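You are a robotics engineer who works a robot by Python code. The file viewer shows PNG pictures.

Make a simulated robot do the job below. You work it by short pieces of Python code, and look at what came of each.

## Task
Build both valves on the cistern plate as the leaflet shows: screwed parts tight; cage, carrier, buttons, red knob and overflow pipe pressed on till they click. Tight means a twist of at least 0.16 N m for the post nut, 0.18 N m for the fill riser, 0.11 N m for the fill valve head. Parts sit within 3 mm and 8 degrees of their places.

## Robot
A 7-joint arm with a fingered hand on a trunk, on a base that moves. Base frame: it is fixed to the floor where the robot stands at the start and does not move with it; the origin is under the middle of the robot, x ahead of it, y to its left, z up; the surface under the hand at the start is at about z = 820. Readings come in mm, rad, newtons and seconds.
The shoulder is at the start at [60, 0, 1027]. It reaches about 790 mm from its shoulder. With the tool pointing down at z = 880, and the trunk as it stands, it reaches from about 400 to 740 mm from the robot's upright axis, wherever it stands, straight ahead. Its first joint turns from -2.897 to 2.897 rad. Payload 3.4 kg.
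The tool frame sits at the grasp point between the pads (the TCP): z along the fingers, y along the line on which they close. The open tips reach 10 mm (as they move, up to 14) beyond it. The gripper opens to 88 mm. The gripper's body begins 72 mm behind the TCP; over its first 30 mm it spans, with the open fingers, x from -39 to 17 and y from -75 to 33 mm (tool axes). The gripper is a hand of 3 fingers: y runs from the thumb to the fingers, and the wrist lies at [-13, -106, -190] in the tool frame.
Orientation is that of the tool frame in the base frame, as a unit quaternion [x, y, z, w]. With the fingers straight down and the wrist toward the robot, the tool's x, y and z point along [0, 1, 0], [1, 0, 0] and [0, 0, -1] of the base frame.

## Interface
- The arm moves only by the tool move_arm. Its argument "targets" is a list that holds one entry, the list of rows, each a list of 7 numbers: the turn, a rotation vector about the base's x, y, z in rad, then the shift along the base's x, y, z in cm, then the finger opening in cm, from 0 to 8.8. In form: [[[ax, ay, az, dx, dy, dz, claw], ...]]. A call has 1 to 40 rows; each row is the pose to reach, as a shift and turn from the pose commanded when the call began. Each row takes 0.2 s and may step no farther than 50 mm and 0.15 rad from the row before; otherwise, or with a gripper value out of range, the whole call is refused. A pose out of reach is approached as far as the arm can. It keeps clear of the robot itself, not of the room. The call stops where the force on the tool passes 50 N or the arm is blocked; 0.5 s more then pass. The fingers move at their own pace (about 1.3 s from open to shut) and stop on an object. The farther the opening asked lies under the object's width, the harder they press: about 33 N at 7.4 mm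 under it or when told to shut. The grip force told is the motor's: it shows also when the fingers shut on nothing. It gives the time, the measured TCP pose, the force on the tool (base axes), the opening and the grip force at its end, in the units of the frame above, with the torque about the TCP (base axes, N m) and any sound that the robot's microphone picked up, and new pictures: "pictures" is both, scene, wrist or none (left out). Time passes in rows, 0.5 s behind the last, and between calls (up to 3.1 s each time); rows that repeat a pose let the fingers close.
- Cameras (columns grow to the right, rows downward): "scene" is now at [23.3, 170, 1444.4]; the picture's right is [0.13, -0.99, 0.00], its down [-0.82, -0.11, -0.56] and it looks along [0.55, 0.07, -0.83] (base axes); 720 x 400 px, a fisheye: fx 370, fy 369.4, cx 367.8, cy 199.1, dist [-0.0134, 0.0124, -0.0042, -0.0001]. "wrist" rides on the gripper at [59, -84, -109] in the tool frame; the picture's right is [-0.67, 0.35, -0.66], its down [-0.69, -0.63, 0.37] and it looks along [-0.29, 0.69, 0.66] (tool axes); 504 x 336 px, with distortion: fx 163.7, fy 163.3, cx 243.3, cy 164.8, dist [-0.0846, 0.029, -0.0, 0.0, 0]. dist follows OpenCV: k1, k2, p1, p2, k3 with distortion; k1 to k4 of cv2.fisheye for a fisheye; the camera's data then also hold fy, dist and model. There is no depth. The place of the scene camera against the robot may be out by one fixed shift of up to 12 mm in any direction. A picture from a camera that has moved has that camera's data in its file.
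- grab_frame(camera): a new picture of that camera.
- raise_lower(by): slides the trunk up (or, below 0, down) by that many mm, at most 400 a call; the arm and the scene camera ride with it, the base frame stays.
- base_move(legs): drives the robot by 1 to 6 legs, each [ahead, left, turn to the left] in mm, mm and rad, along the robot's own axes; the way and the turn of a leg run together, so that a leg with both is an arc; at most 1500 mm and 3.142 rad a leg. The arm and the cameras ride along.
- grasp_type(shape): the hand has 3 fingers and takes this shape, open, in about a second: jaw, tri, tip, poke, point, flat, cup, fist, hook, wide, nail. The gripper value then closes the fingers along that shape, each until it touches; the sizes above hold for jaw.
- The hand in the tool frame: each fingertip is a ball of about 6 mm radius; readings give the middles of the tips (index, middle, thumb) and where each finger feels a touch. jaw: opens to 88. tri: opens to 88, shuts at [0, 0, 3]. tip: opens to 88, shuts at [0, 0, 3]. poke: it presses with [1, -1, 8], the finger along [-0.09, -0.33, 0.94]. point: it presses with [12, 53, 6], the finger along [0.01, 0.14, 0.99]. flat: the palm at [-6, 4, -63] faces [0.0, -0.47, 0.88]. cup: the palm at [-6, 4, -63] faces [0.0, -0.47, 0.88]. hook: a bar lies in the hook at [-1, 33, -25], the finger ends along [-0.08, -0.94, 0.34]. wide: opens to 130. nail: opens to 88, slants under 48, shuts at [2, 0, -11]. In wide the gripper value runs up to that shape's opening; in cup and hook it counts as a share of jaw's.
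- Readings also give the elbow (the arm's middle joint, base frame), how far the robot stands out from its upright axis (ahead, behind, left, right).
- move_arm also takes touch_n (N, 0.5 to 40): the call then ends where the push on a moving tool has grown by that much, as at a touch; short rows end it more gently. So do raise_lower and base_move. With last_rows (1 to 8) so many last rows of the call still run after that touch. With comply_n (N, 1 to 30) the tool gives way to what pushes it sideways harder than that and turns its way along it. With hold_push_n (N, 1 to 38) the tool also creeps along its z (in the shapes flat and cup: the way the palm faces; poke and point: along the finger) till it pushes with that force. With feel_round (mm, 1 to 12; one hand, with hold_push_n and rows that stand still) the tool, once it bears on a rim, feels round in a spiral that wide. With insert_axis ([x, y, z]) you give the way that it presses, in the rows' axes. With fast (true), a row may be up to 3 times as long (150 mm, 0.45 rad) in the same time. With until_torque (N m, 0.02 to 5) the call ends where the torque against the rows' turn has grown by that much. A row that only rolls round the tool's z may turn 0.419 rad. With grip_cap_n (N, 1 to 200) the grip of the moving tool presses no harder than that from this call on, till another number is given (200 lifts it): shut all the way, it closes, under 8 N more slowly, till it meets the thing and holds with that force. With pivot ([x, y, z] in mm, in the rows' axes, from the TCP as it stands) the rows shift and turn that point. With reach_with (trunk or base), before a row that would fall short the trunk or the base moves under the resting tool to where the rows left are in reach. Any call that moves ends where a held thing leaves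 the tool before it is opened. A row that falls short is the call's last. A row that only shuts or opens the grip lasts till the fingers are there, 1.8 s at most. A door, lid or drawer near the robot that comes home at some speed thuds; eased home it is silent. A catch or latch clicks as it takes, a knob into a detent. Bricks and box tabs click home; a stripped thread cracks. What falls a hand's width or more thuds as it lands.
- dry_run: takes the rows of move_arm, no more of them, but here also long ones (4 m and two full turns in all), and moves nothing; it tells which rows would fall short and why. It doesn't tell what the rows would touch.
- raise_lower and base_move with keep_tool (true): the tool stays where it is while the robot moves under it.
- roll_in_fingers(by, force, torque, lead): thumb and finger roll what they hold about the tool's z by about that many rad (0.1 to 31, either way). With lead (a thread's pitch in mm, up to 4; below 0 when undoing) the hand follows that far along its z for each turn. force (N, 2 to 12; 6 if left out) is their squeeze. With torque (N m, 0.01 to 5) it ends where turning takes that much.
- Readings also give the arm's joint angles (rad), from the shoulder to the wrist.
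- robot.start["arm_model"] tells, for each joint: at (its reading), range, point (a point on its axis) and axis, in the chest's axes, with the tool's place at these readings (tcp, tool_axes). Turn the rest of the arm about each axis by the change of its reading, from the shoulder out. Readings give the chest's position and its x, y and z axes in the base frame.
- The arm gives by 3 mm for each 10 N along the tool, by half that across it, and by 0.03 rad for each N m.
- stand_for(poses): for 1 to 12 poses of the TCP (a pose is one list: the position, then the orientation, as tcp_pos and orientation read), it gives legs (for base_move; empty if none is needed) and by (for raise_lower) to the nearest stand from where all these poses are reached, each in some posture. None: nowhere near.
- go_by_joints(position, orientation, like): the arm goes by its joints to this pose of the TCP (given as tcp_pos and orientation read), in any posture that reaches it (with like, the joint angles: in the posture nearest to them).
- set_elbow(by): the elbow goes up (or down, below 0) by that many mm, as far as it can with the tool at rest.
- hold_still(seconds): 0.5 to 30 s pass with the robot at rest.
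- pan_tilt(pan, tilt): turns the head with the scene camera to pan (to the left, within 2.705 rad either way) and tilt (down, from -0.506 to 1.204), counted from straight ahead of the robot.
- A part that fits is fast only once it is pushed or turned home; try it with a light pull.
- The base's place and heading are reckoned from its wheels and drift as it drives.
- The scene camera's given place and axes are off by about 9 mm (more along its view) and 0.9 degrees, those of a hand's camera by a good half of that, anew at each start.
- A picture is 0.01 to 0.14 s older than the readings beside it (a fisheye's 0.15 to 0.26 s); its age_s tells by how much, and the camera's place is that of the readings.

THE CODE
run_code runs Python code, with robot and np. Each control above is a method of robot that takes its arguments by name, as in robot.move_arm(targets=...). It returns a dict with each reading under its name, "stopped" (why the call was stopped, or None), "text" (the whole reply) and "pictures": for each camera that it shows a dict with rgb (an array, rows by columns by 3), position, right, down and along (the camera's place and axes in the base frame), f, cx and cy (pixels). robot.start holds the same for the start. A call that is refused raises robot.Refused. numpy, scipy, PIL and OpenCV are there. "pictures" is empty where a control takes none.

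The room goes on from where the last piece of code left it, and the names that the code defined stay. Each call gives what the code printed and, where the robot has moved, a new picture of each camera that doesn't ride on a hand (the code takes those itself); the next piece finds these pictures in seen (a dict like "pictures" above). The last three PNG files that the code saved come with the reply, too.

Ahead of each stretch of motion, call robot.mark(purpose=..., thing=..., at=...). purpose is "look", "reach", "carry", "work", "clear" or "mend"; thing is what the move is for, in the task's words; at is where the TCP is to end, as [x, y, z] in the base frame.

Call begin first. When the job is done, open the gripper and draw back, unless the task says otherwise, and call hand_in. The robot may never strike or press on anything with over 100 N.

Request:
begin()

```text
The code runs in /workdir/runs/start0.
clock: 0.0
tcp_pos: [443.9, 141.8, 1214.1]
orientation: [0.706, 0.708, 0.0, 0.0]
ft_force: [-0.6, -0.1, -0.6]
wrist_torque: [-0.01, -0.01, 0.04]
width: 87.3
grasp_force: 0.1
shape: jaw
fingertips: [[5.0, 48.6, 2.4], [-9.4, 49.9, 2.1], [0.4, -49.7, 0.0]]
joint angles: [-0.333, -0.072, 0.093, 1.374, -0.26, 1.25, 0.435]
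elbow: [74.2, 7.9, 1290.6]
trunk travel left (down, up): [-500.0, 90.0]
robot x, y, heading: [0.2, -0.1, 0.003]
stands out: [507.0, 245.0, 244.0, 236.0]
chest position: [-1.5, 1.2, 1026.1]
chest axes: [[1.0, 0.0, 0.0005], [0.0, 1.0, -0.0007], [-0.0005, 0.0007, 1.0]]
head pan, tilt: [0.129, 0.979]
at 0 s; pictures: scene
```

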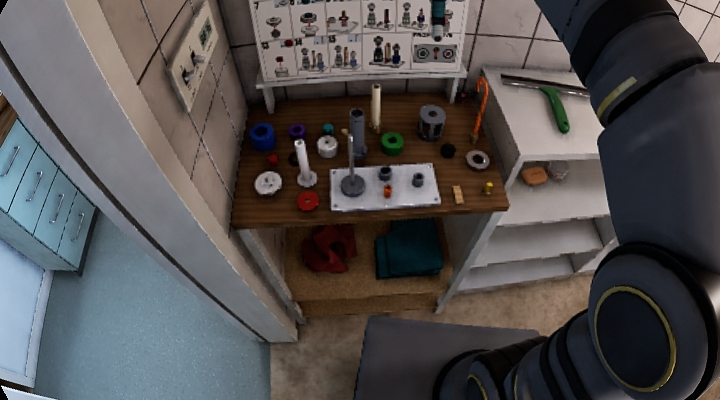

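```python
import numpy as np, cv2, os
from PIL import Image
print(os.getcwd())
s=robot.start
for k,v in s.items():
    if k!='pictures': print(k, v)
for k,p in s['pictures'].items():
    print(k,{a:b for a,b in p.items() if a!='rgb'})
print([m for m in dir(robot) if not m.startswith('_')])
r=robot.grab_frame(camera='wrist')
print({a:b for a,b in r['pictures']['wrist'].items() if a!='rgb'})
def save(rgb,name,box=None,k=3):
    im=Image.fromarray(np.asarray(rgb).astype(np.uint8))
    if box: im=im.crop(box)
    im=im.resize((int(im.width*k),int(im.height*k)),Image.BICUBIC)
    im.save(name)
save(r['pictures']['wrist']['rgb'],'w.png',k=3)
save(s['pictures']['scene']['rgb'],'s.png',box=(220,60,520,240),k=5)
save(s['pictures']['scene']['rgb'],'s2.png',box=(230,0,490,100),k=6)
```

```text
/workdir/runs/start0
stopped None
text clock: 0.0
tcp_pos: [443.9, 141.8, 1214.1]
orientation: [0.706, 0.708, 0.0, 0.0]
ft_force: [-0.6, -0.1, -0.6]
wrist_torque: [-0.01, -0.01, 0.04]
width: 87.3
grasp_force: 0.1
shape: jaw
fingertips: [[5.0, 48.6, 2.4], [-9.4, 49.9, 2.1], [0.4, -49.7, 0.0]]
joint angles: [-0.333, -0.072, 0.093, 1.374, -0.26, 1.25, 0.435]
elbow: [74.2, 7.9, 1290.6]
trunk travel left (down, up): [-500.0, 90.0]
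robot x, y, heading: [0.2, -0.1, 0.003]
stands out: [507.0, 245.0, 244.0, 236.0]
chest position: [-1.5, 1.2, 1026.1]
chest axes: [[1.0, 0.0, 0.0005], [0.0, 1.0, -0.0007], [-0.0005, 0.0007, 1.0]]
head pan, tilt: [0.129, 0.979]
clock 0.0
tcp_pos [443.9, 141.8, 1214.1]
orientation [0.706, 0.708, 0.0, 0.0]
ft_force [-0.6, -0.1, -0.6]
wrist_torque [-0.01, -0.01, 0.04]
width 87.3
grasp_force 0.1
shape jaw
fingertips [[5.0, 48.6, 2.4], [-9.4, 49.9, 2.1], [0.4, -49.7, 0.0]]
joint angles [-0.333, -0.072, 0.093, 1.374, -0.26, 1.25, 0.435]
elbow [74.2, 7.9, 1290.6]
trunk travel left (down, up) [-500.0, 90.0]
robot x, y, heading [0.2, -0.1, 0.003]
stands out [507.0, 245.0, 244.0, 236.0]
chest position [-1.5, 1.2, 1026.1]
chest axes [[1.0, 0.0, 0.0005], [0.0, 1.0, -0.0007], [-0.0005, 0.0007, 1.0]]
head pan, tilt [0.129, 0.979]
arm_model {'at': [-0.33371, -0.07138, 0.09233, 1.3734, -0.25936, 1.24896, 0.43494], 'range': [[-2.86234, 2.86234], [-1.46608, 2.05949], [-2.56563, 2.56563], [0.03491, 2.56563], [-2.86234, 2.86234], [-2.00713, 2.00713], [-3.00197, 3.00197]], 'point': [[60.5, -0.6, -153.2], [60.5, -0.7, 0.3], [55.3, -2.6, 78.2], [74.2, 7.1, 262.5], [153.1, 43.2, 321.8], [338.4, 127.6, 377.8], [380.5, 127.7, 321.9]], 'axis': [[-0.0005, 0.0007, -1.0], [-0.3275, 0.9448, 0.0008], [-0.0669, -0.0241, 0.9975], [-0.413, 0.9107, -0.0057], [0.8775, 0.3996, 0.2651], [-0.3367, 0.9071, -0.2527], [0.6014, 0.0006, -0.7989]], 'slides': [False, False, False, False, False, False, False], 'tcp': [444.3, 140.5, 188.0], 'tool_axes': [[0.0, 1.0, 0.0007], [1.0, 0.0, -0.0005], [-0.0005, 0.0007, -1.0]]}
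scene {'position': array([  23.3,  170. , 1444.4]), 'right': array([ 1.285e-01, -9.917e-01,  8.000e-04]), 'down': array([-0.823 , -0.107 , -0.5579]), 'along': array([ 0.5533,  0.071 , -0.8299]), 'f': 370.0, 'cx': 367.8, 'cy': 199.1, 'fy': 369.4, 'dist': array([-0.0134,  0.0124, -0.0042, -0.0001]), 'model': 'fisheye', 'age_s': 0.198}
wrist {'position': array([ 358.9,  201. , 1324.7]), 'right': array([ 0.3483, -0.6697,  0.6558]), 'down': array([-0.6289, -0.6858, -0.3663]), 'along': array([ 0.6951, -0.2849, -0.66  ]), 'f': 163.7, 'cx': 243.3, 'cy': 164.8, 'fy': 163.3, 'dist': array([-0.0846,  0.029 , -0.    ,  0.    ,  0.    ]), 'model': 'radial', 'age_s': 0.027}
['Refused', 'start']
{'position': array([ 358.9,  201. , 1324.7]), 'right': array([ 0.3483, -0.6697,  0.6558]), 'down': array([-0.6289, -0.6858, -0.3663]), 'along': array([ 0.6951, -0.2849, -0.66  ]), 'f': 163.7, 'cx': 243.3, 'cy': 164.8, 'fy': 163.3, 'dist': array([-0.0846,  0.029 , -0.    ,  0.    ,  0.    ]), 'model': 'radial', 'age_s': 0.027}
at 0 s; pictures: w.png, s.png, s2.png
```

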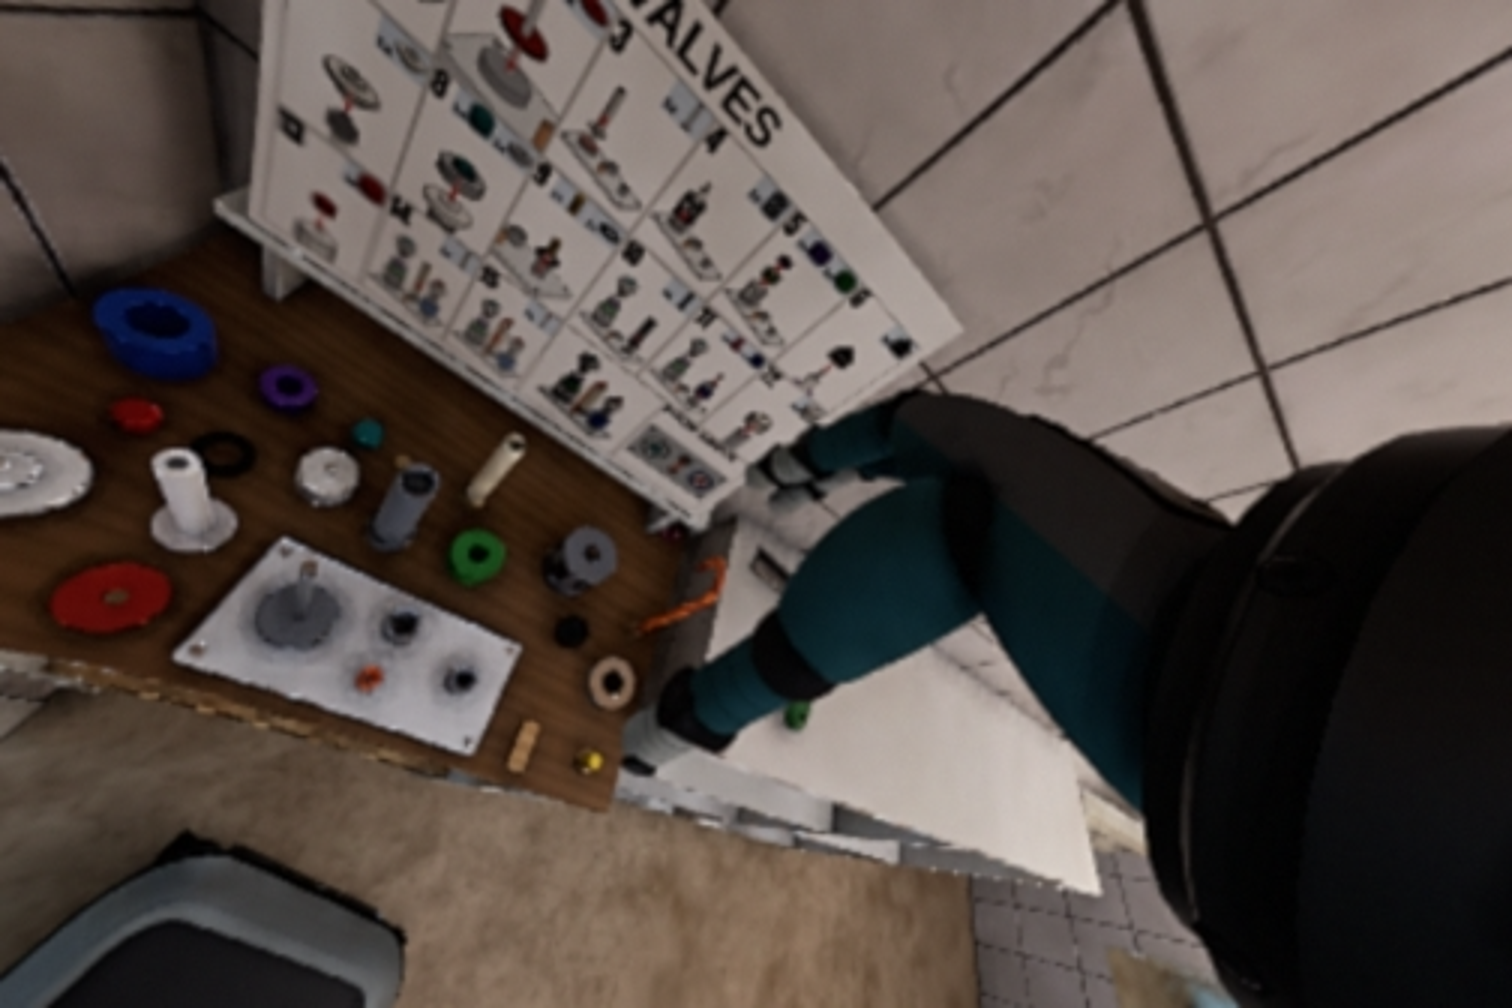

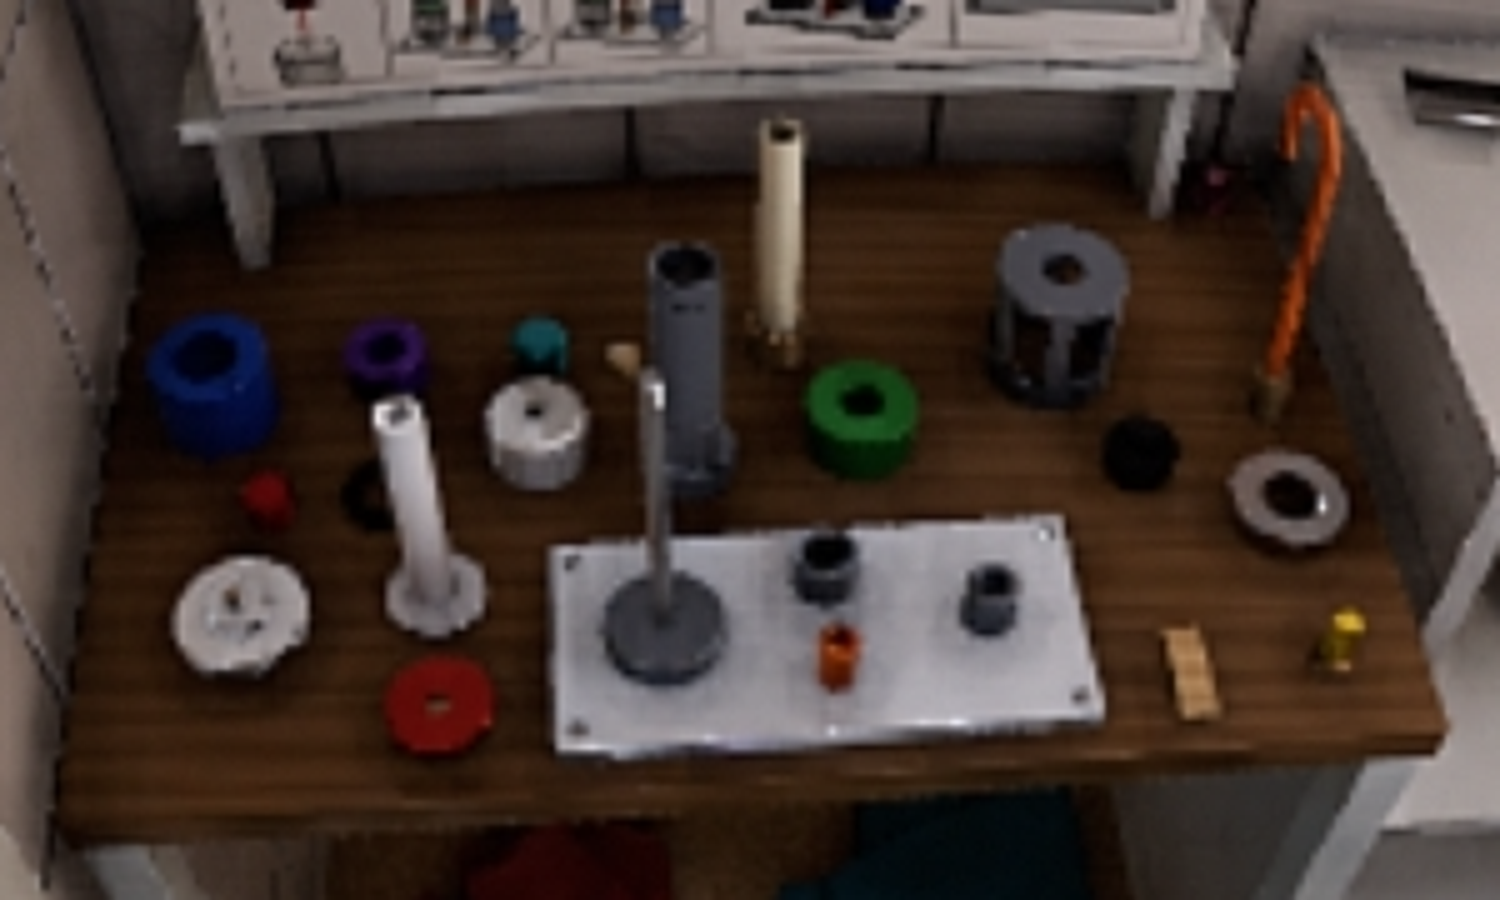

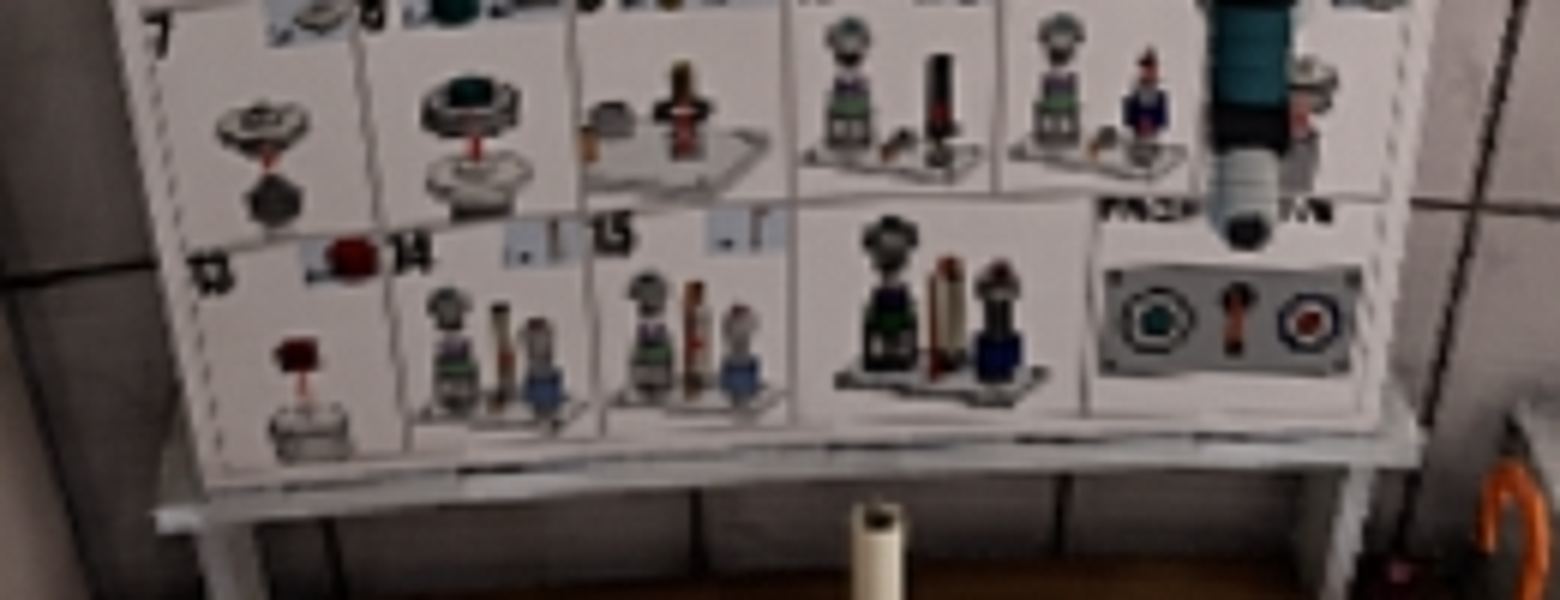

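```python
from scipy.spatial.transform import Rotation as Rot
def ray(p,u,v):
    K=np.array([[p['f'],0,p['cx']],[0,p['fy'],p['cy']],[0,0,1.]])
    pt=np.array([[[u,v]]],float)
    if p['model']=='fisheye': q=cv2.fisheye.undistortPoints(pt,K,np.array(p['dist'],float))[0,0]
    else: q=cv2.undistortPointsIter(pt,K,np.array(p['dist'],float),None,None,(cv2.TERM_CRITERIA_COUNT|cv2.TERM_CRITERIA_EPS,100,1e-9))[0,0]
    d=q[0]*np.array(p['right'])+q[1]*np.array(p['down'])+np.array(p['along'])
    return d/np.linalg.norm(d)
def onz(p,u,v,z):
    d=ray(p,u,v); o=np.array(p['position']); return o+d*(z-o[2])/d[2]
def proj(p,X):
    X=np.atleast_2d(np.array(X,float))-np.array(p['position'])
    c=np.stack([X@p['right'],X@p['down'],X@p['along']],-1)
    x=c[:,0]/c[:,2]; y=c[:,1]/c[:,2]; k=p['dist']
    if p['model']=='fisheye':
        r=np.hypot(c[:,0],c[:,1])+1e-12; th=np.arctan2(r,c[:,2]); td=th*(1+k[0]*th**2+k[1]*th**4+k[2]*th**6+k[3]*th**8)
        x=c[:,0]/r*td; y=c[:,1]/r*td
    else:
        r2=x*x+y*y; f=1+k[0]*r2+k[1]*r2**2+k[4]*r2**3; x=x*f; y=y*f
    return np.stack([p['cx']+p['f']*x,p['cy']+p['fy']*y],-1)
def avg(cam,n=8):
    ps=[robot.grab_frame(camera=cam)['pictures'][cam] for i in range(n)]
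    p=dict(ps[-1]); p['rgb']=np.mean([q['rgb'].astype(float) for q in ps],0); 
    p['sd']=np.std([q['rgb'].astype(float) for q in ps],0).mean()
    return p
S0=avg('scene'); W0=avg('wrist'); print(S0['sd'],W0['sd'])
for n,(u,v) in dict(tfl=(232,225),tfr=(508,206),tbl=(249,108),tbr=(472,94),pfl=(331.5,210),pfr=(441,203.5),pbl=(330,169.5),pbr=(432.5,163)).items():
    print(n,onz(S0,u,v,820).round(0))
robot.mark(purpose='look',thing='leaflet',at=[443.9,141.8,1214.1])
r=robot.pan_tilt(pan=0.129,tilt=0.72)
S1=avg('scene')
print({a:b for a,b in S1.items() if a!='rgb'})
save(S1['rgb'],'s.png',box=(220,30,500,200),k=6)
```

```text
0.6915466762128561 3.257249894142182
tfl [341. 489. 820.]
tfr [460. -73. 820.]
tbl [685. 569. 820.]
tbr [816. -12. 820.]
pfl [404. 292. 820.]
pfr [448.  74. 820.]
pbl [506. 314. 820.]
pbr [554.  94. 820.]
{'position': array([  41. ,  172.3, 1468.7]), 'right': array([ 1.285e-01, -9.917e-01,  8.000e-04]), 'down': array([-0.6547, -0.0854, -0.751 ]), 'along': array([ 0.7449,  0.096 , -0.6603]), 'f': 370.0, 'cx': 367.8, 'cy': 199.1, 'fy': 369.4, 'dist': array([-0.0134,  0.0124, -0.0042, -0.0001]), 'model': 'fisheye', 'age_s': 0.204, 'sd': np.float64(0.6918925878016051)}
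at 1 s; pictures: scene, s.png
```

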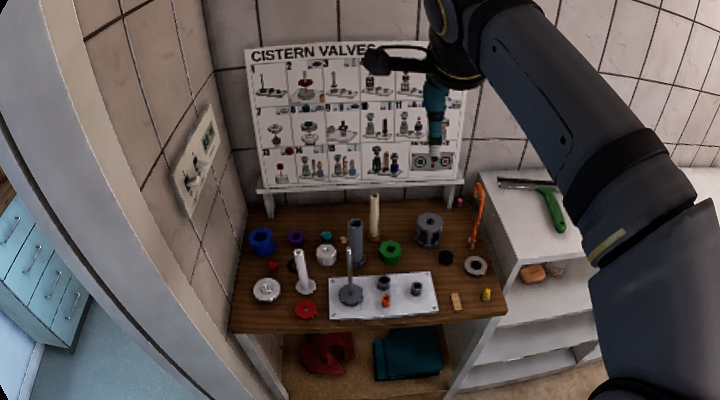

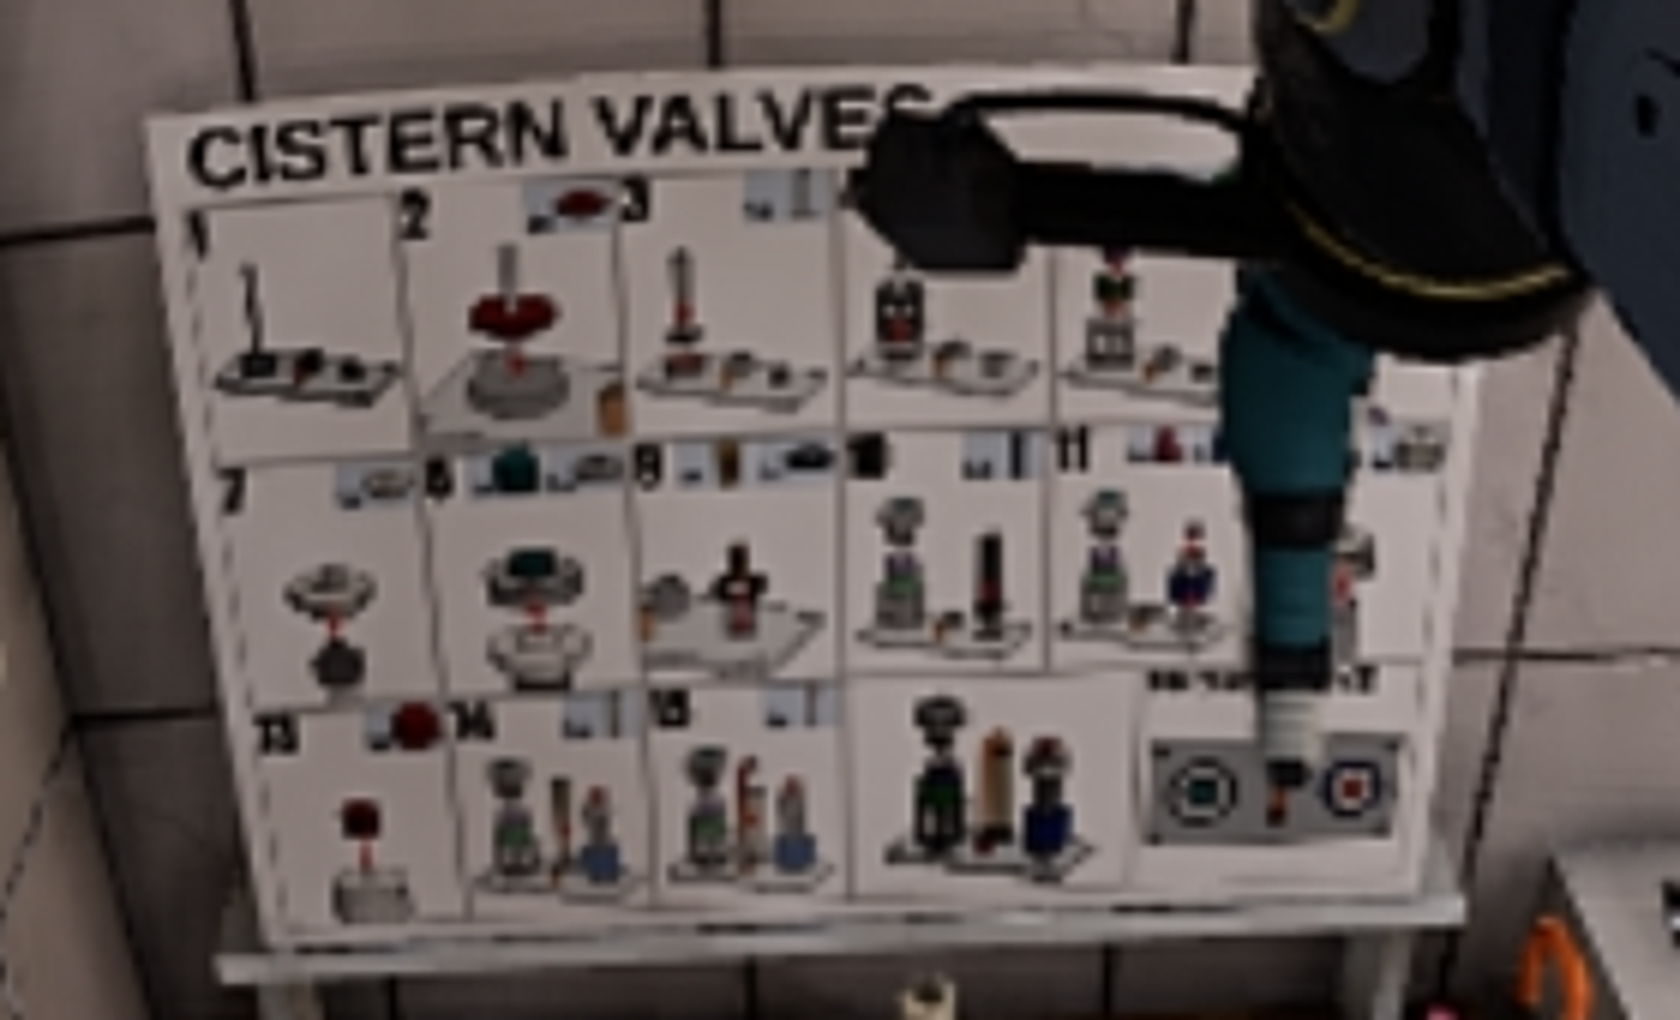

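```python
import time
from PIL import ImageDraw
def zoom(p,box,k,name,gamma=0.75,grid=10,pts=None,lines=None,interp=cv2.INTER_CUBIC):
    rgb=np.asarray(p['rgb'] if isinstance(p,dict) else p,float)
    x0,y0,x1,y1=[int(round(b)) for b in box]
    M=np.array([[k,0,-(x0-0.5)*k-0.5],[0,k,-(y0-0.5)*k-0.5]],float)
    im=cv2.warpAffine(rgb.astype(np.float32),M,(int((x1-x0)*k),int((y1-y0)*k)),flags=interp)
    im=(255*np.clip(im/255,0,1)**gamma).astype(np.uint8)
    im=Image.fromarray(im); d=ImageDraw.Draw(im)
    f=lambda u,v:((u-x0+0.5)*k-0.5,(v-y0+0.5)*k-0.5)
    if grid:
        for u in range((x0//grid+1)*grid,x1,grid):
            X=f(u,0)[0]; d.line([(X,0),(X,8)],fill=(255,255,0)); d.text((X+2,8),str(u),fill=(255,255,0))
            for v in range((y0//grid+1)*grid,y1,grid):
                Y=f(0,v)[1]; d.point([(X,Y),(X+1,Y),(X-1,Y),(X,Y+1),(X,Y-1)],fill=(0,255,255))
        for v in range((y0//grid+1)*grid,y1,grid):
            Y=f(0,v)[1]; d.line([(0,Y),(8,Y)],fill=(255,255,0)); d.text((10,Y-5),str(v),fill=(255,255,0))
    if pts is not None:
        for q in np.atleast_2d(pts):
            X,Y=f(*q); d.line([(X-4,Y),(X+4,Y)],fill=(0,255,0)); d.line([(X,Y-4),(X,Y+4)],fill=(0,255,0))
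    if lines is not None:
        for L in lines:
            d.line([f(*q) for q in L],fill=(0,255,0))
    if name: im.save(name)
    return im
def tri(obs):
    A=np.zeros((3,3)); b=np.zeros(3); rs=[]
    for p,u,v in obs:
        d=ray(p,u,v); P=np.eye(3)-np.outer(d,d); A+=P; b+=P@p['position']; rs.append((P,p['position']))
    X=np.linalg.solve(A,b); return X,[round(float(np.linalg.norm(P@(X-o))),1) for P,o in rs]
zoom(S0,(235,75,385,220),10,'a.png')
zoom(S0,(360,70,510,215),10,'b.png')
zoom(W0,(0,80,260,270),6,'c.png')
```

```text
at 1 s; pictures: a.png, b.png, c.png
```

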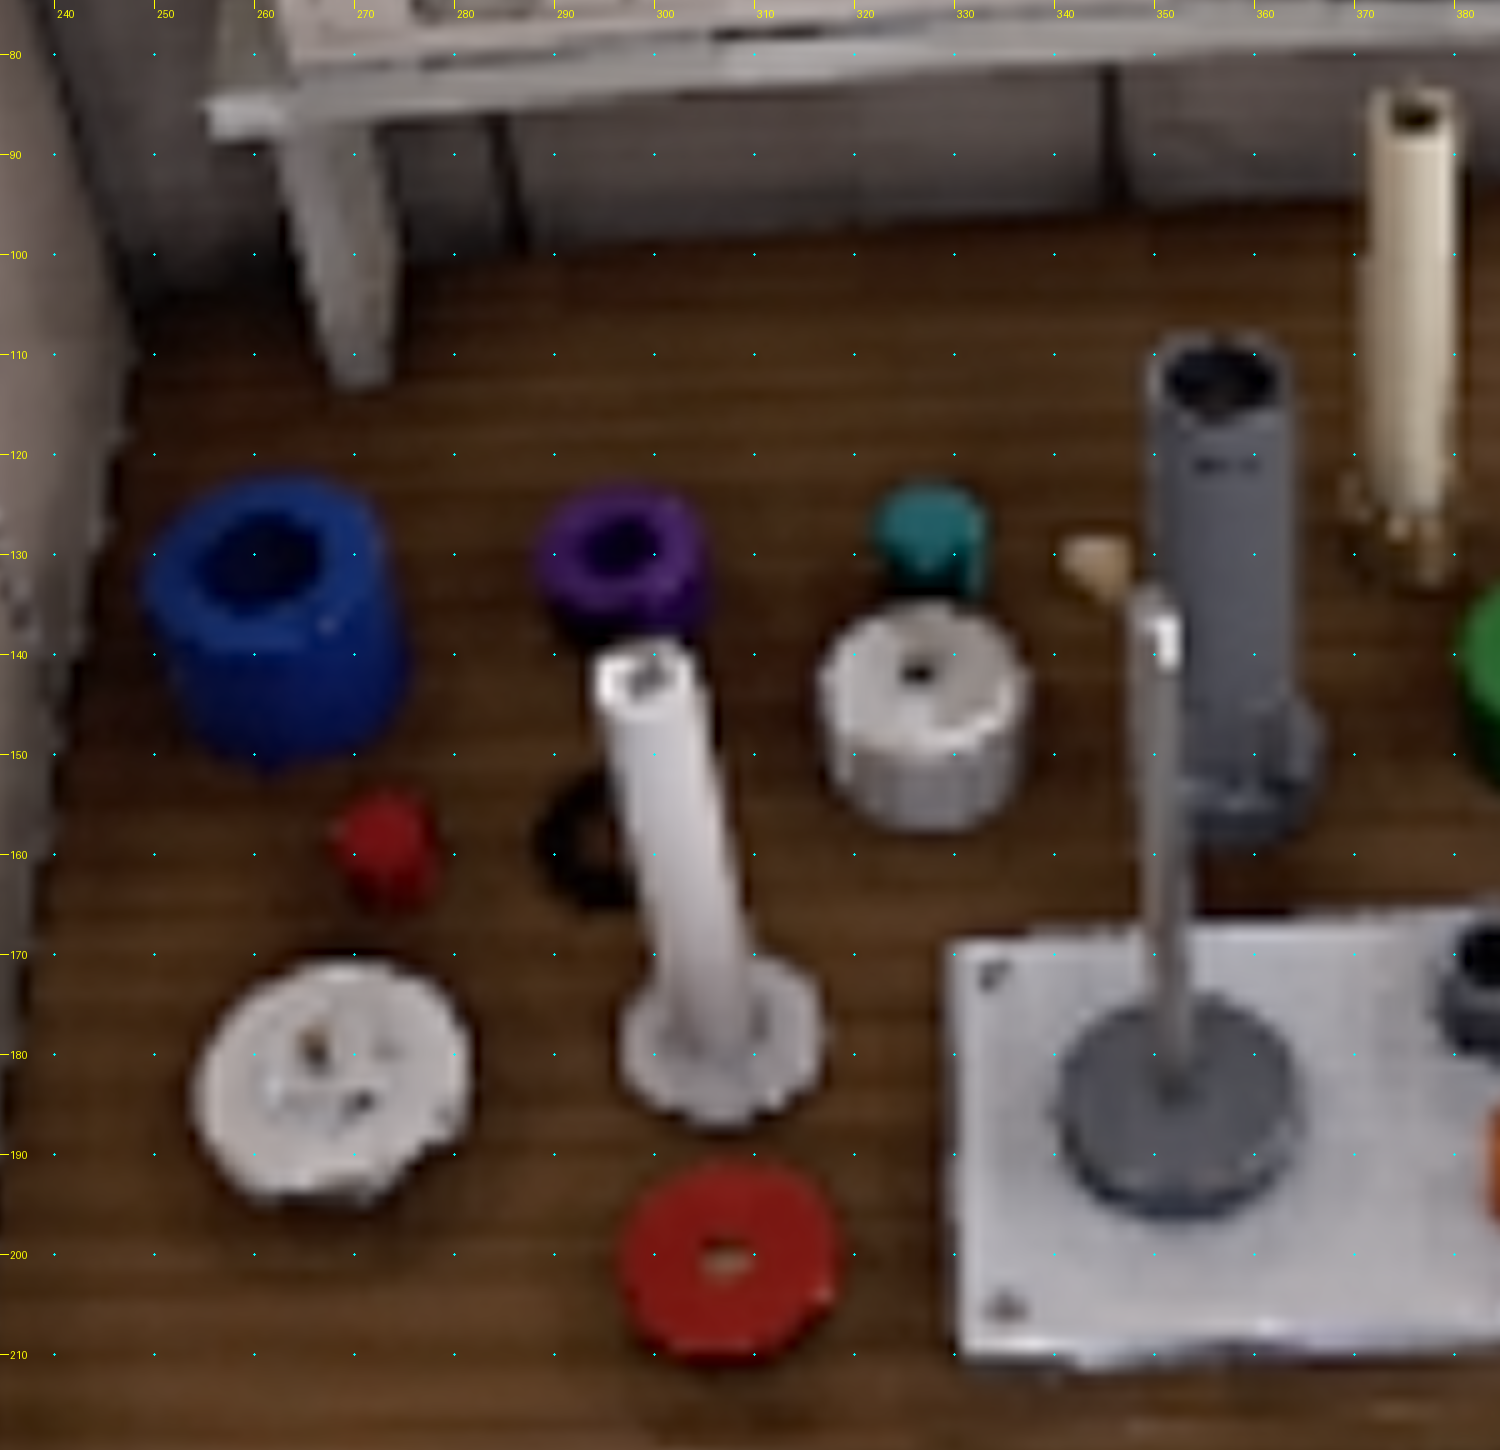

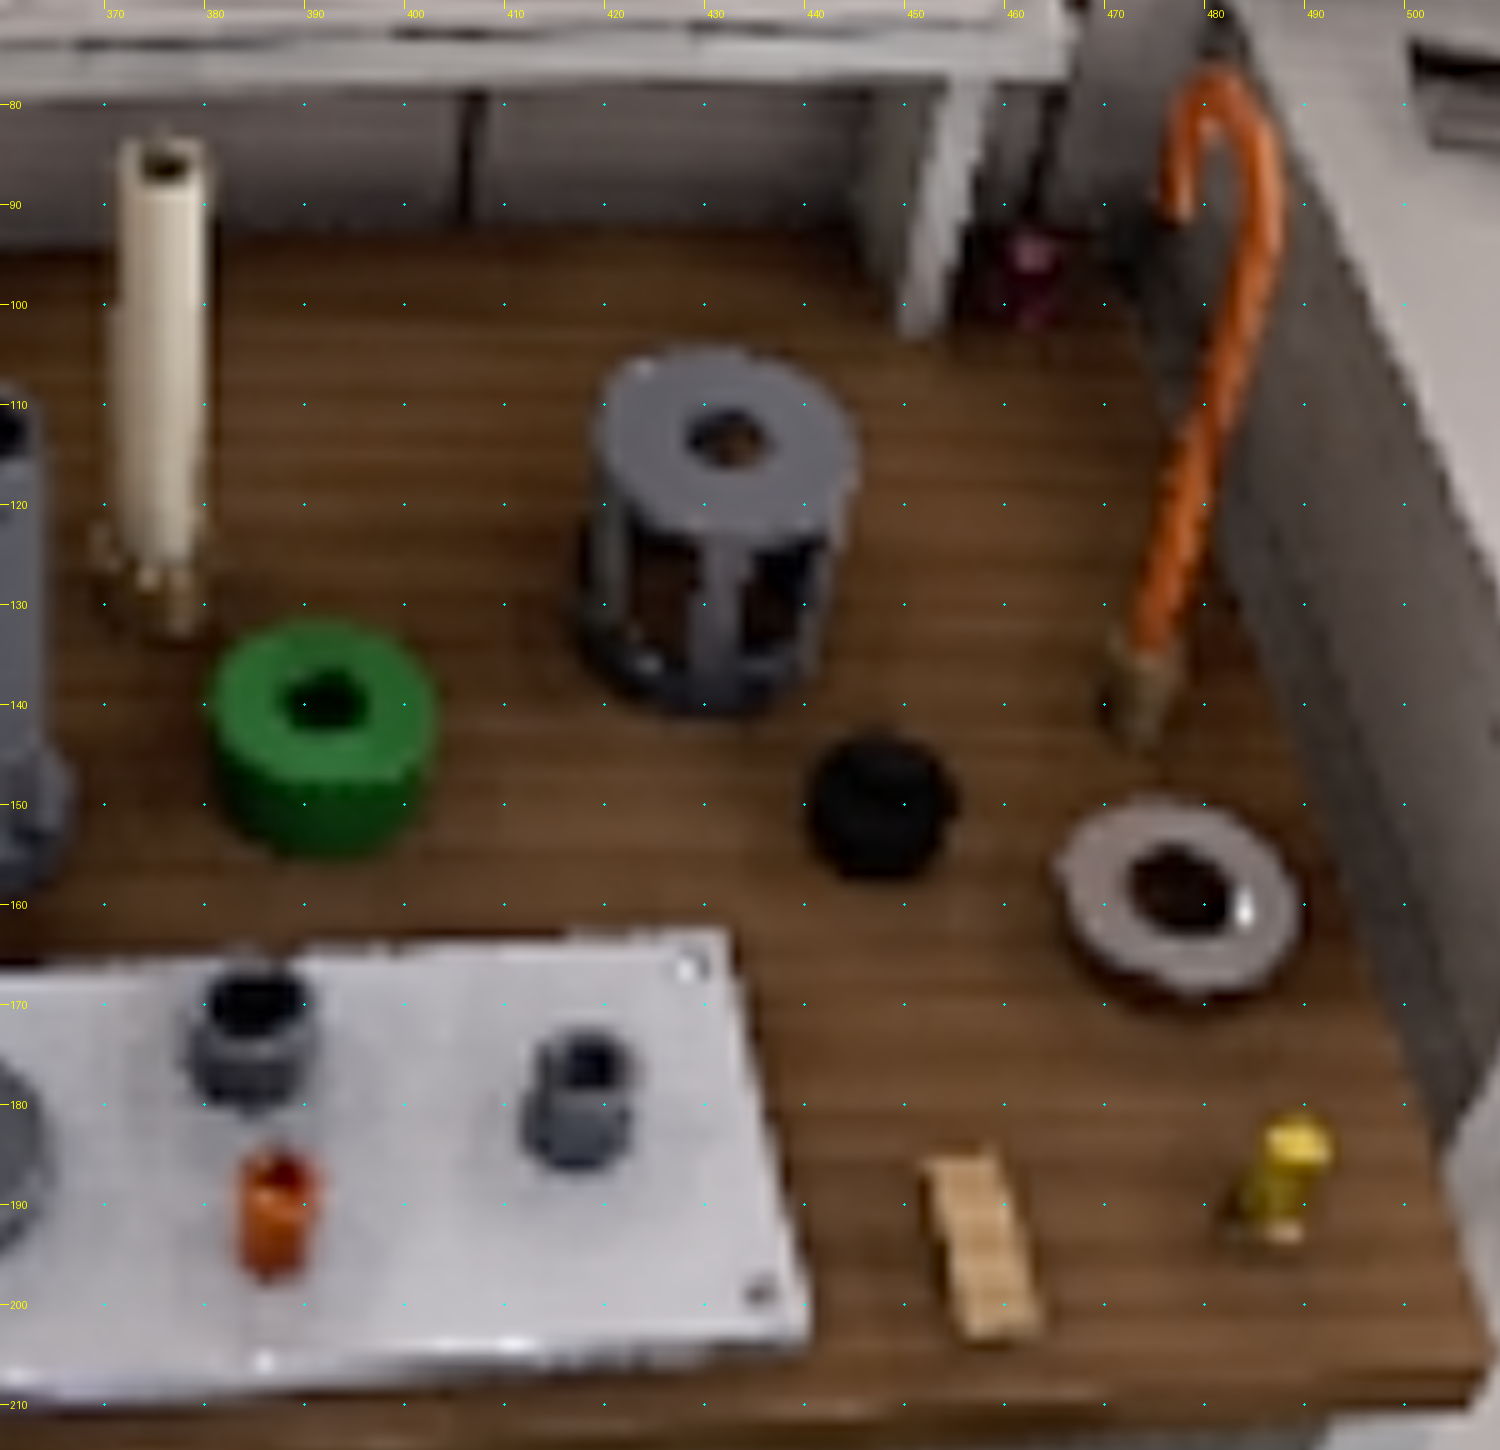

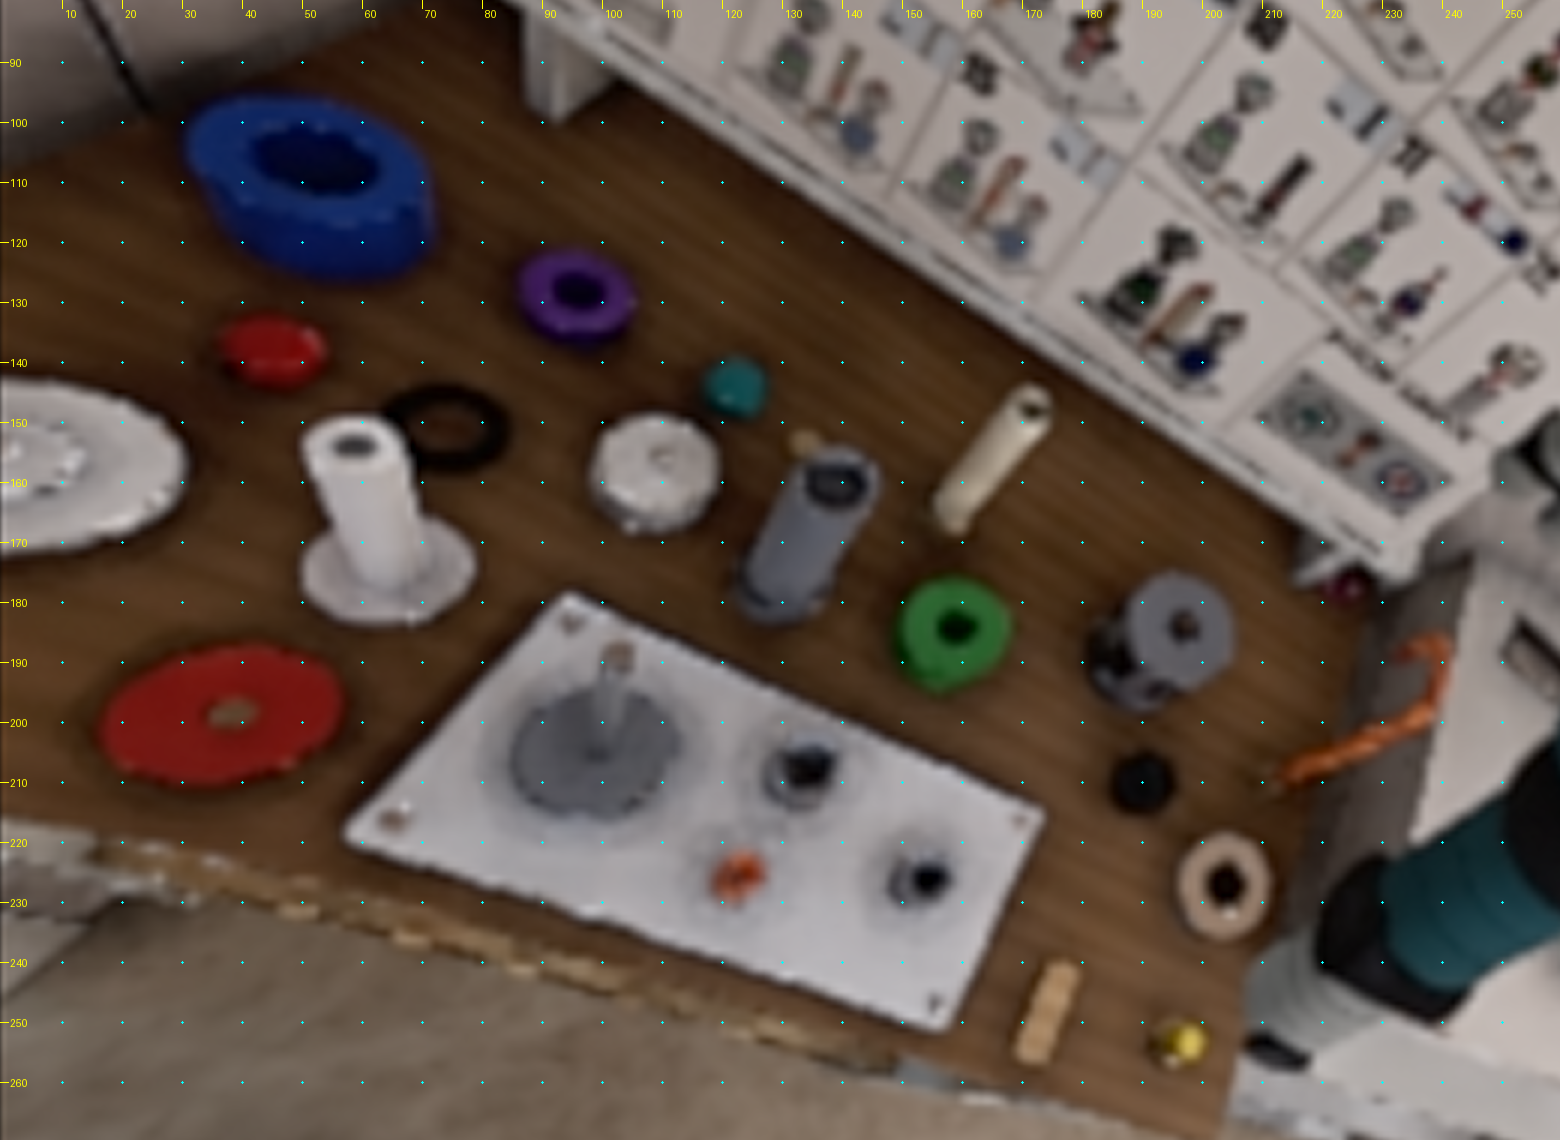

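```python
O={'scr_bl':((334,172),(94.7,183.6)),'scr_fl':((335,205.5),(65.2,216.2)),'scr_br':((428.7,166.3),(169.6,216.4)),'scr_fr':((435.6,198.9),(155.3,246.6)),
'blue':((260.5,131),(52,106.5)),'purple':((296.7,129.5),(95.8,128)),'teal':((327.6,127),(122.3,143.8)),'knob':((273,158),(45,137.5)),
'wtube':((299.2,142.3),(58.6,154)),'seal':((307.2,200.5),(38,198.4)),'post':((350,136),(102.8,189)),'postb':((352,184),(99.5,205)),'head':((326.4,141.5),(110,155.5)),
'riser':((356.5,112.5),(139,160.2)),'ovf':((376,86.2),(171.6,148.1)),'green':((392,139.7),(159,184)),'cage':((432.4,113.5),(197,183.8)),'nut':((447.8,148),(190.8,210)),
'chrome':((477.5,158.7),(204,227)),'yellow':((489.3,183.7),(197.8,253.3)),'osock':((385.3,169.7),(134.6,207.5)),'inlet':((418.5,176),(154.5,226)),'rsock':((387.4,186.6),(123.5,225)),
'pink':((462.6,94.7),(225,176.5)),'washer':((296,158.8),(73.5,151)),'tan':((344,130),(133.6,153)),'hooktop':((481,78),(238.5,187))}
P0={}
for n,(a,b) in O.items():
    X,e=tri([(S0,*a),(W0,*b)]); P0[n]=X; print(n,X.round(1),e)
zoom(S1,(235,30,485,210),6,'a.png')
zoom(W0,(60,0,340,190),5.5,'b.png')
```

```text
scr_bl [453.6 291.8 880.8] [0.4, 0.4]
scr_fl [382.4 277.3 872.9] [0.3, 0.3]
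scr_br [498.8 112.8 871. ] [5.1, 5.1]
scr_fr [424.5  95.8 866.4] [4.4, 4.4]
blue [513.3 452.5 915.6] [3.5, 3.5]
purple [541.3 385.6 899.4] [1.0, 1.0]
teal [551.4 322.3 903.9] [0.5, 0.5]
knob [468.2 417.1 887.2] [3.0, 3.0]
wtube [437.6 342.  976.3] [1.6, 1.6]
seal [385.2 329.5 874.8] [1.0, 1.0]
post [ 425.2  250.8 1016.6] [0.4, 0.4]
postb [426.  251.8 885.5] [0.2, 0.2]
head [512.6 316.7 901.7] [0.1, 0.1]
riser [508.  253.9 992. ] [1.1, 1.1]
ovf [ 569.2  227.6 1007.3] [2.7, 2.7]
green [536.4 191.  898.5] [4.1, 4.1]
cage [594.3 116.1 927. ] [7.0, 7.0]
nut [545.3  76.2 880.1] [6.5, 6.5]
chrome [535.3  10.2 868. ] [6.7, 6.7]
yellow [464.7  -8.2 878. ] [6.6, 6.6]
osock [459.5 195.2 896. ] [2.6, 2.6]
inlet [453.8 132.7 894. ] [3.8, 3.8]
rsock [419.5 187.  897.6] [2.2, 2.2]
pink [717.2  41.1 885.8] [9.9, 9.9]
washer [481.2 374.4 875.7] [1.8, 1.8]
tan [557.3 290.7 893.2] [2.0, 2.0]
hooktop [ 633.3   28.9 1000.3] [11.7, 11.7]
at 1 s; pictures: a.png, b.png
```

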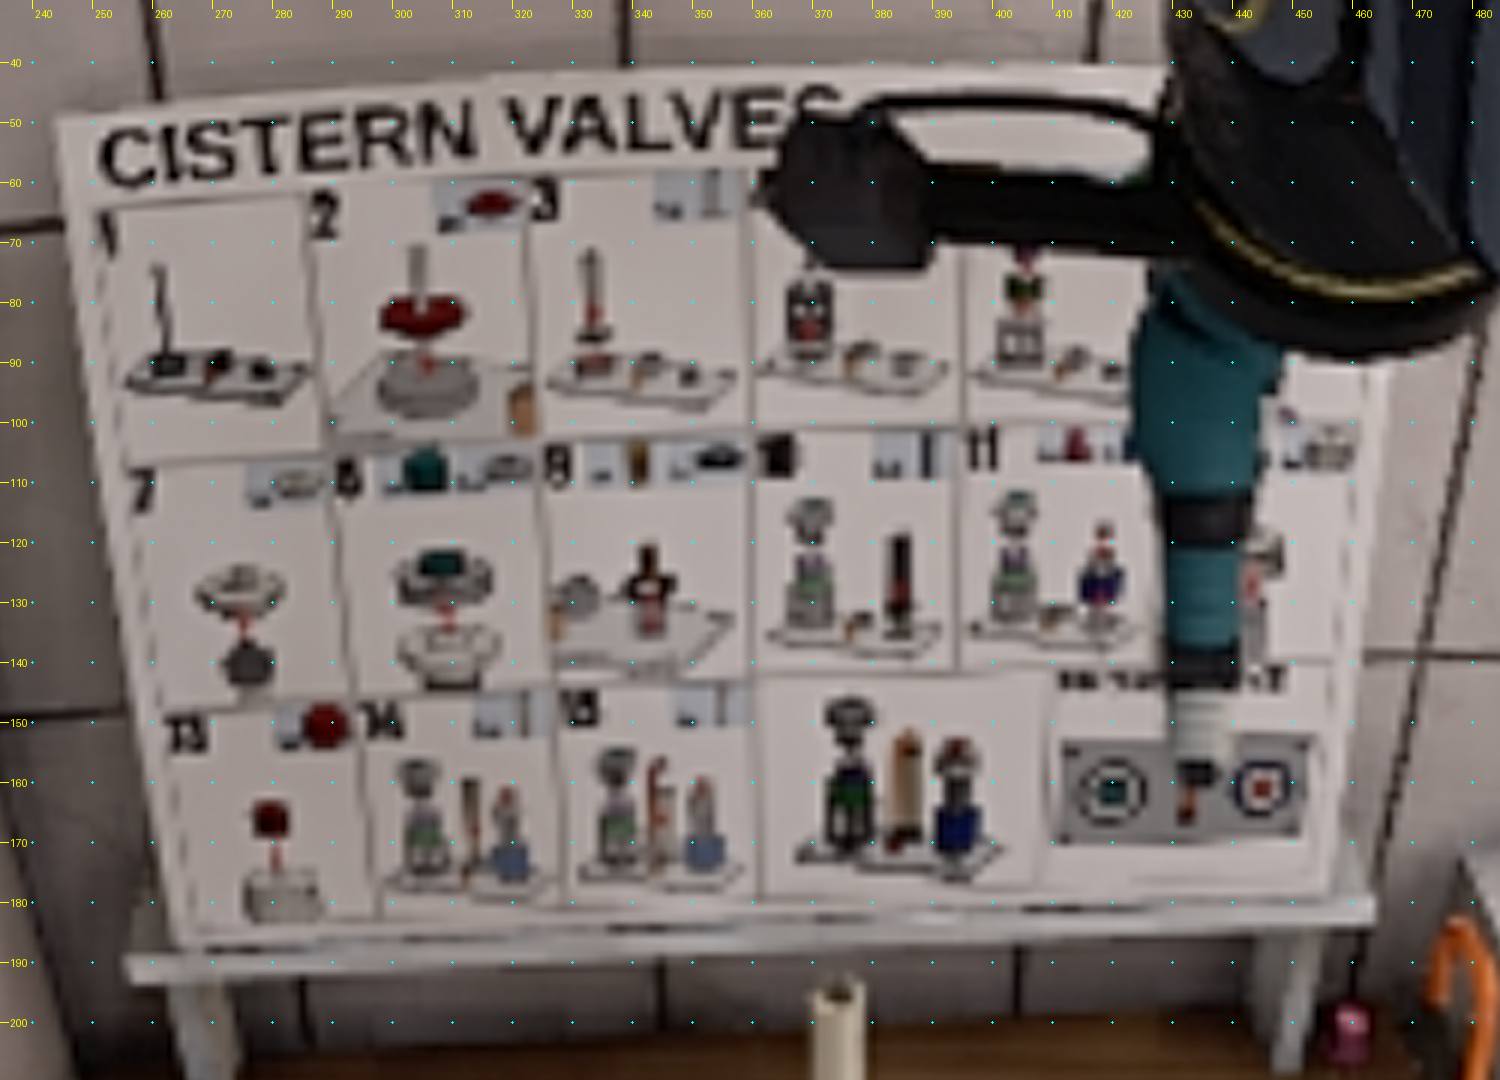

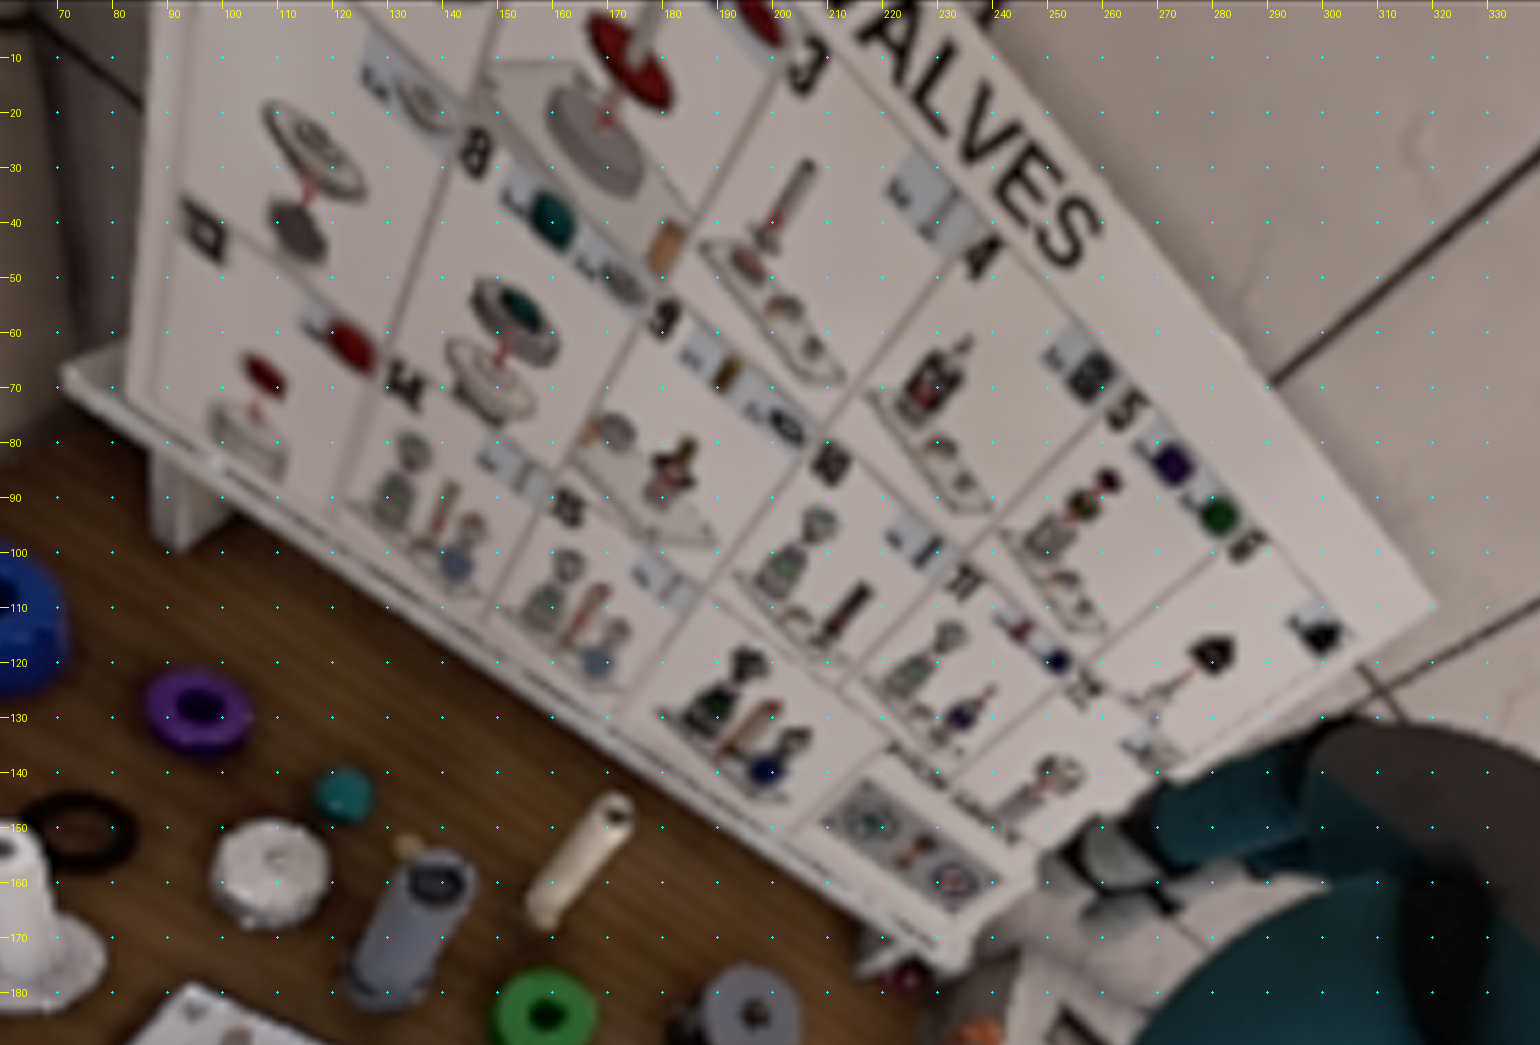

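```python
L={'ledgeL':((256.5,191),(71,68)),'ledgeR':((463.5,181),(235,176)),'3':((325.5,63),(206.5,11.5)),'11':((398.5,104.5),(234.5,105.5)),'15':((331,148),(162.5,92.5)),'8':((293,109),(146,27.5)),'10':((364,105.5),(210.5,84)),'13':((266,152.5),(96.5,42)),'red':((445,161),(233.3,160))}
for n,(a,b) in L.items():
    X,e=tri([(S1,*a),(W0,*b)]); P0['L'+n]=X; print(n,X.round(1),e)
for n,(u,v) in dict(tfl=(232,225),tfr=(508,206),tbl=(249,104),tbr=(470,92)).items():
    print(n,onz(S0,u,v,862).round(0))
zoom(S0,(0,0,720,400),2.2,'a.png',grid=50)
def Rz(a): return Rot.from_euler('z',a)
Q0=Rot.from_matrix(np.array([[0,1,0],[1,0,0],[0,0,-1.]]).T)
def Qy(deg): return Rz(np.radians(deg))*Q0
poses=[list(p)+list(Qy(12).as_quat()) for p in ([385,330,865],[513,452,890],[717,41,875],[465,-8,875],[425,251,1080],[633,29,1000],[454,133,1100],[420,420,870])]
print(robot.stand_for(poses=poses))
```

```text
ledgeL [559.  460.3 999.8] [6.9, 6.9]
ledgeR [664.7  52.6 984.8] [7.3, 7.3]
3 [ 639.1  325.  1233.5] [10.4, 10.4]
11 [ 517.7  195.7 1228.7] [6.2, 6.2]
15 [ 573.1  303.  1107.4] [4.1, 4.1]
8 [ 592.3  372.3 1166. ] [8.9, 8.9]
10 [ 513.8  236.3 1226.1] [2.9, 2.9]
13 [ 577.5  431.7 1081.6] [7.2, 7.2]
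red [ 646.4  102.3 1044.8] [8.0, 8.0]
tfl [319. 468. 862.]
tfr [431. -56. 862.]
tbl [655. 547. 862.]
tbr [770.   5. 862.]
{'stopped': None, 'text': 'legs: [[75.0, 75.0, 0.0]]\nby: 0.0', 'legs': [[75.0, 75.0, 0.0]], 'by': 0.0, 'pictures': {}}
at 1 s; pictures: scene, a.png
```

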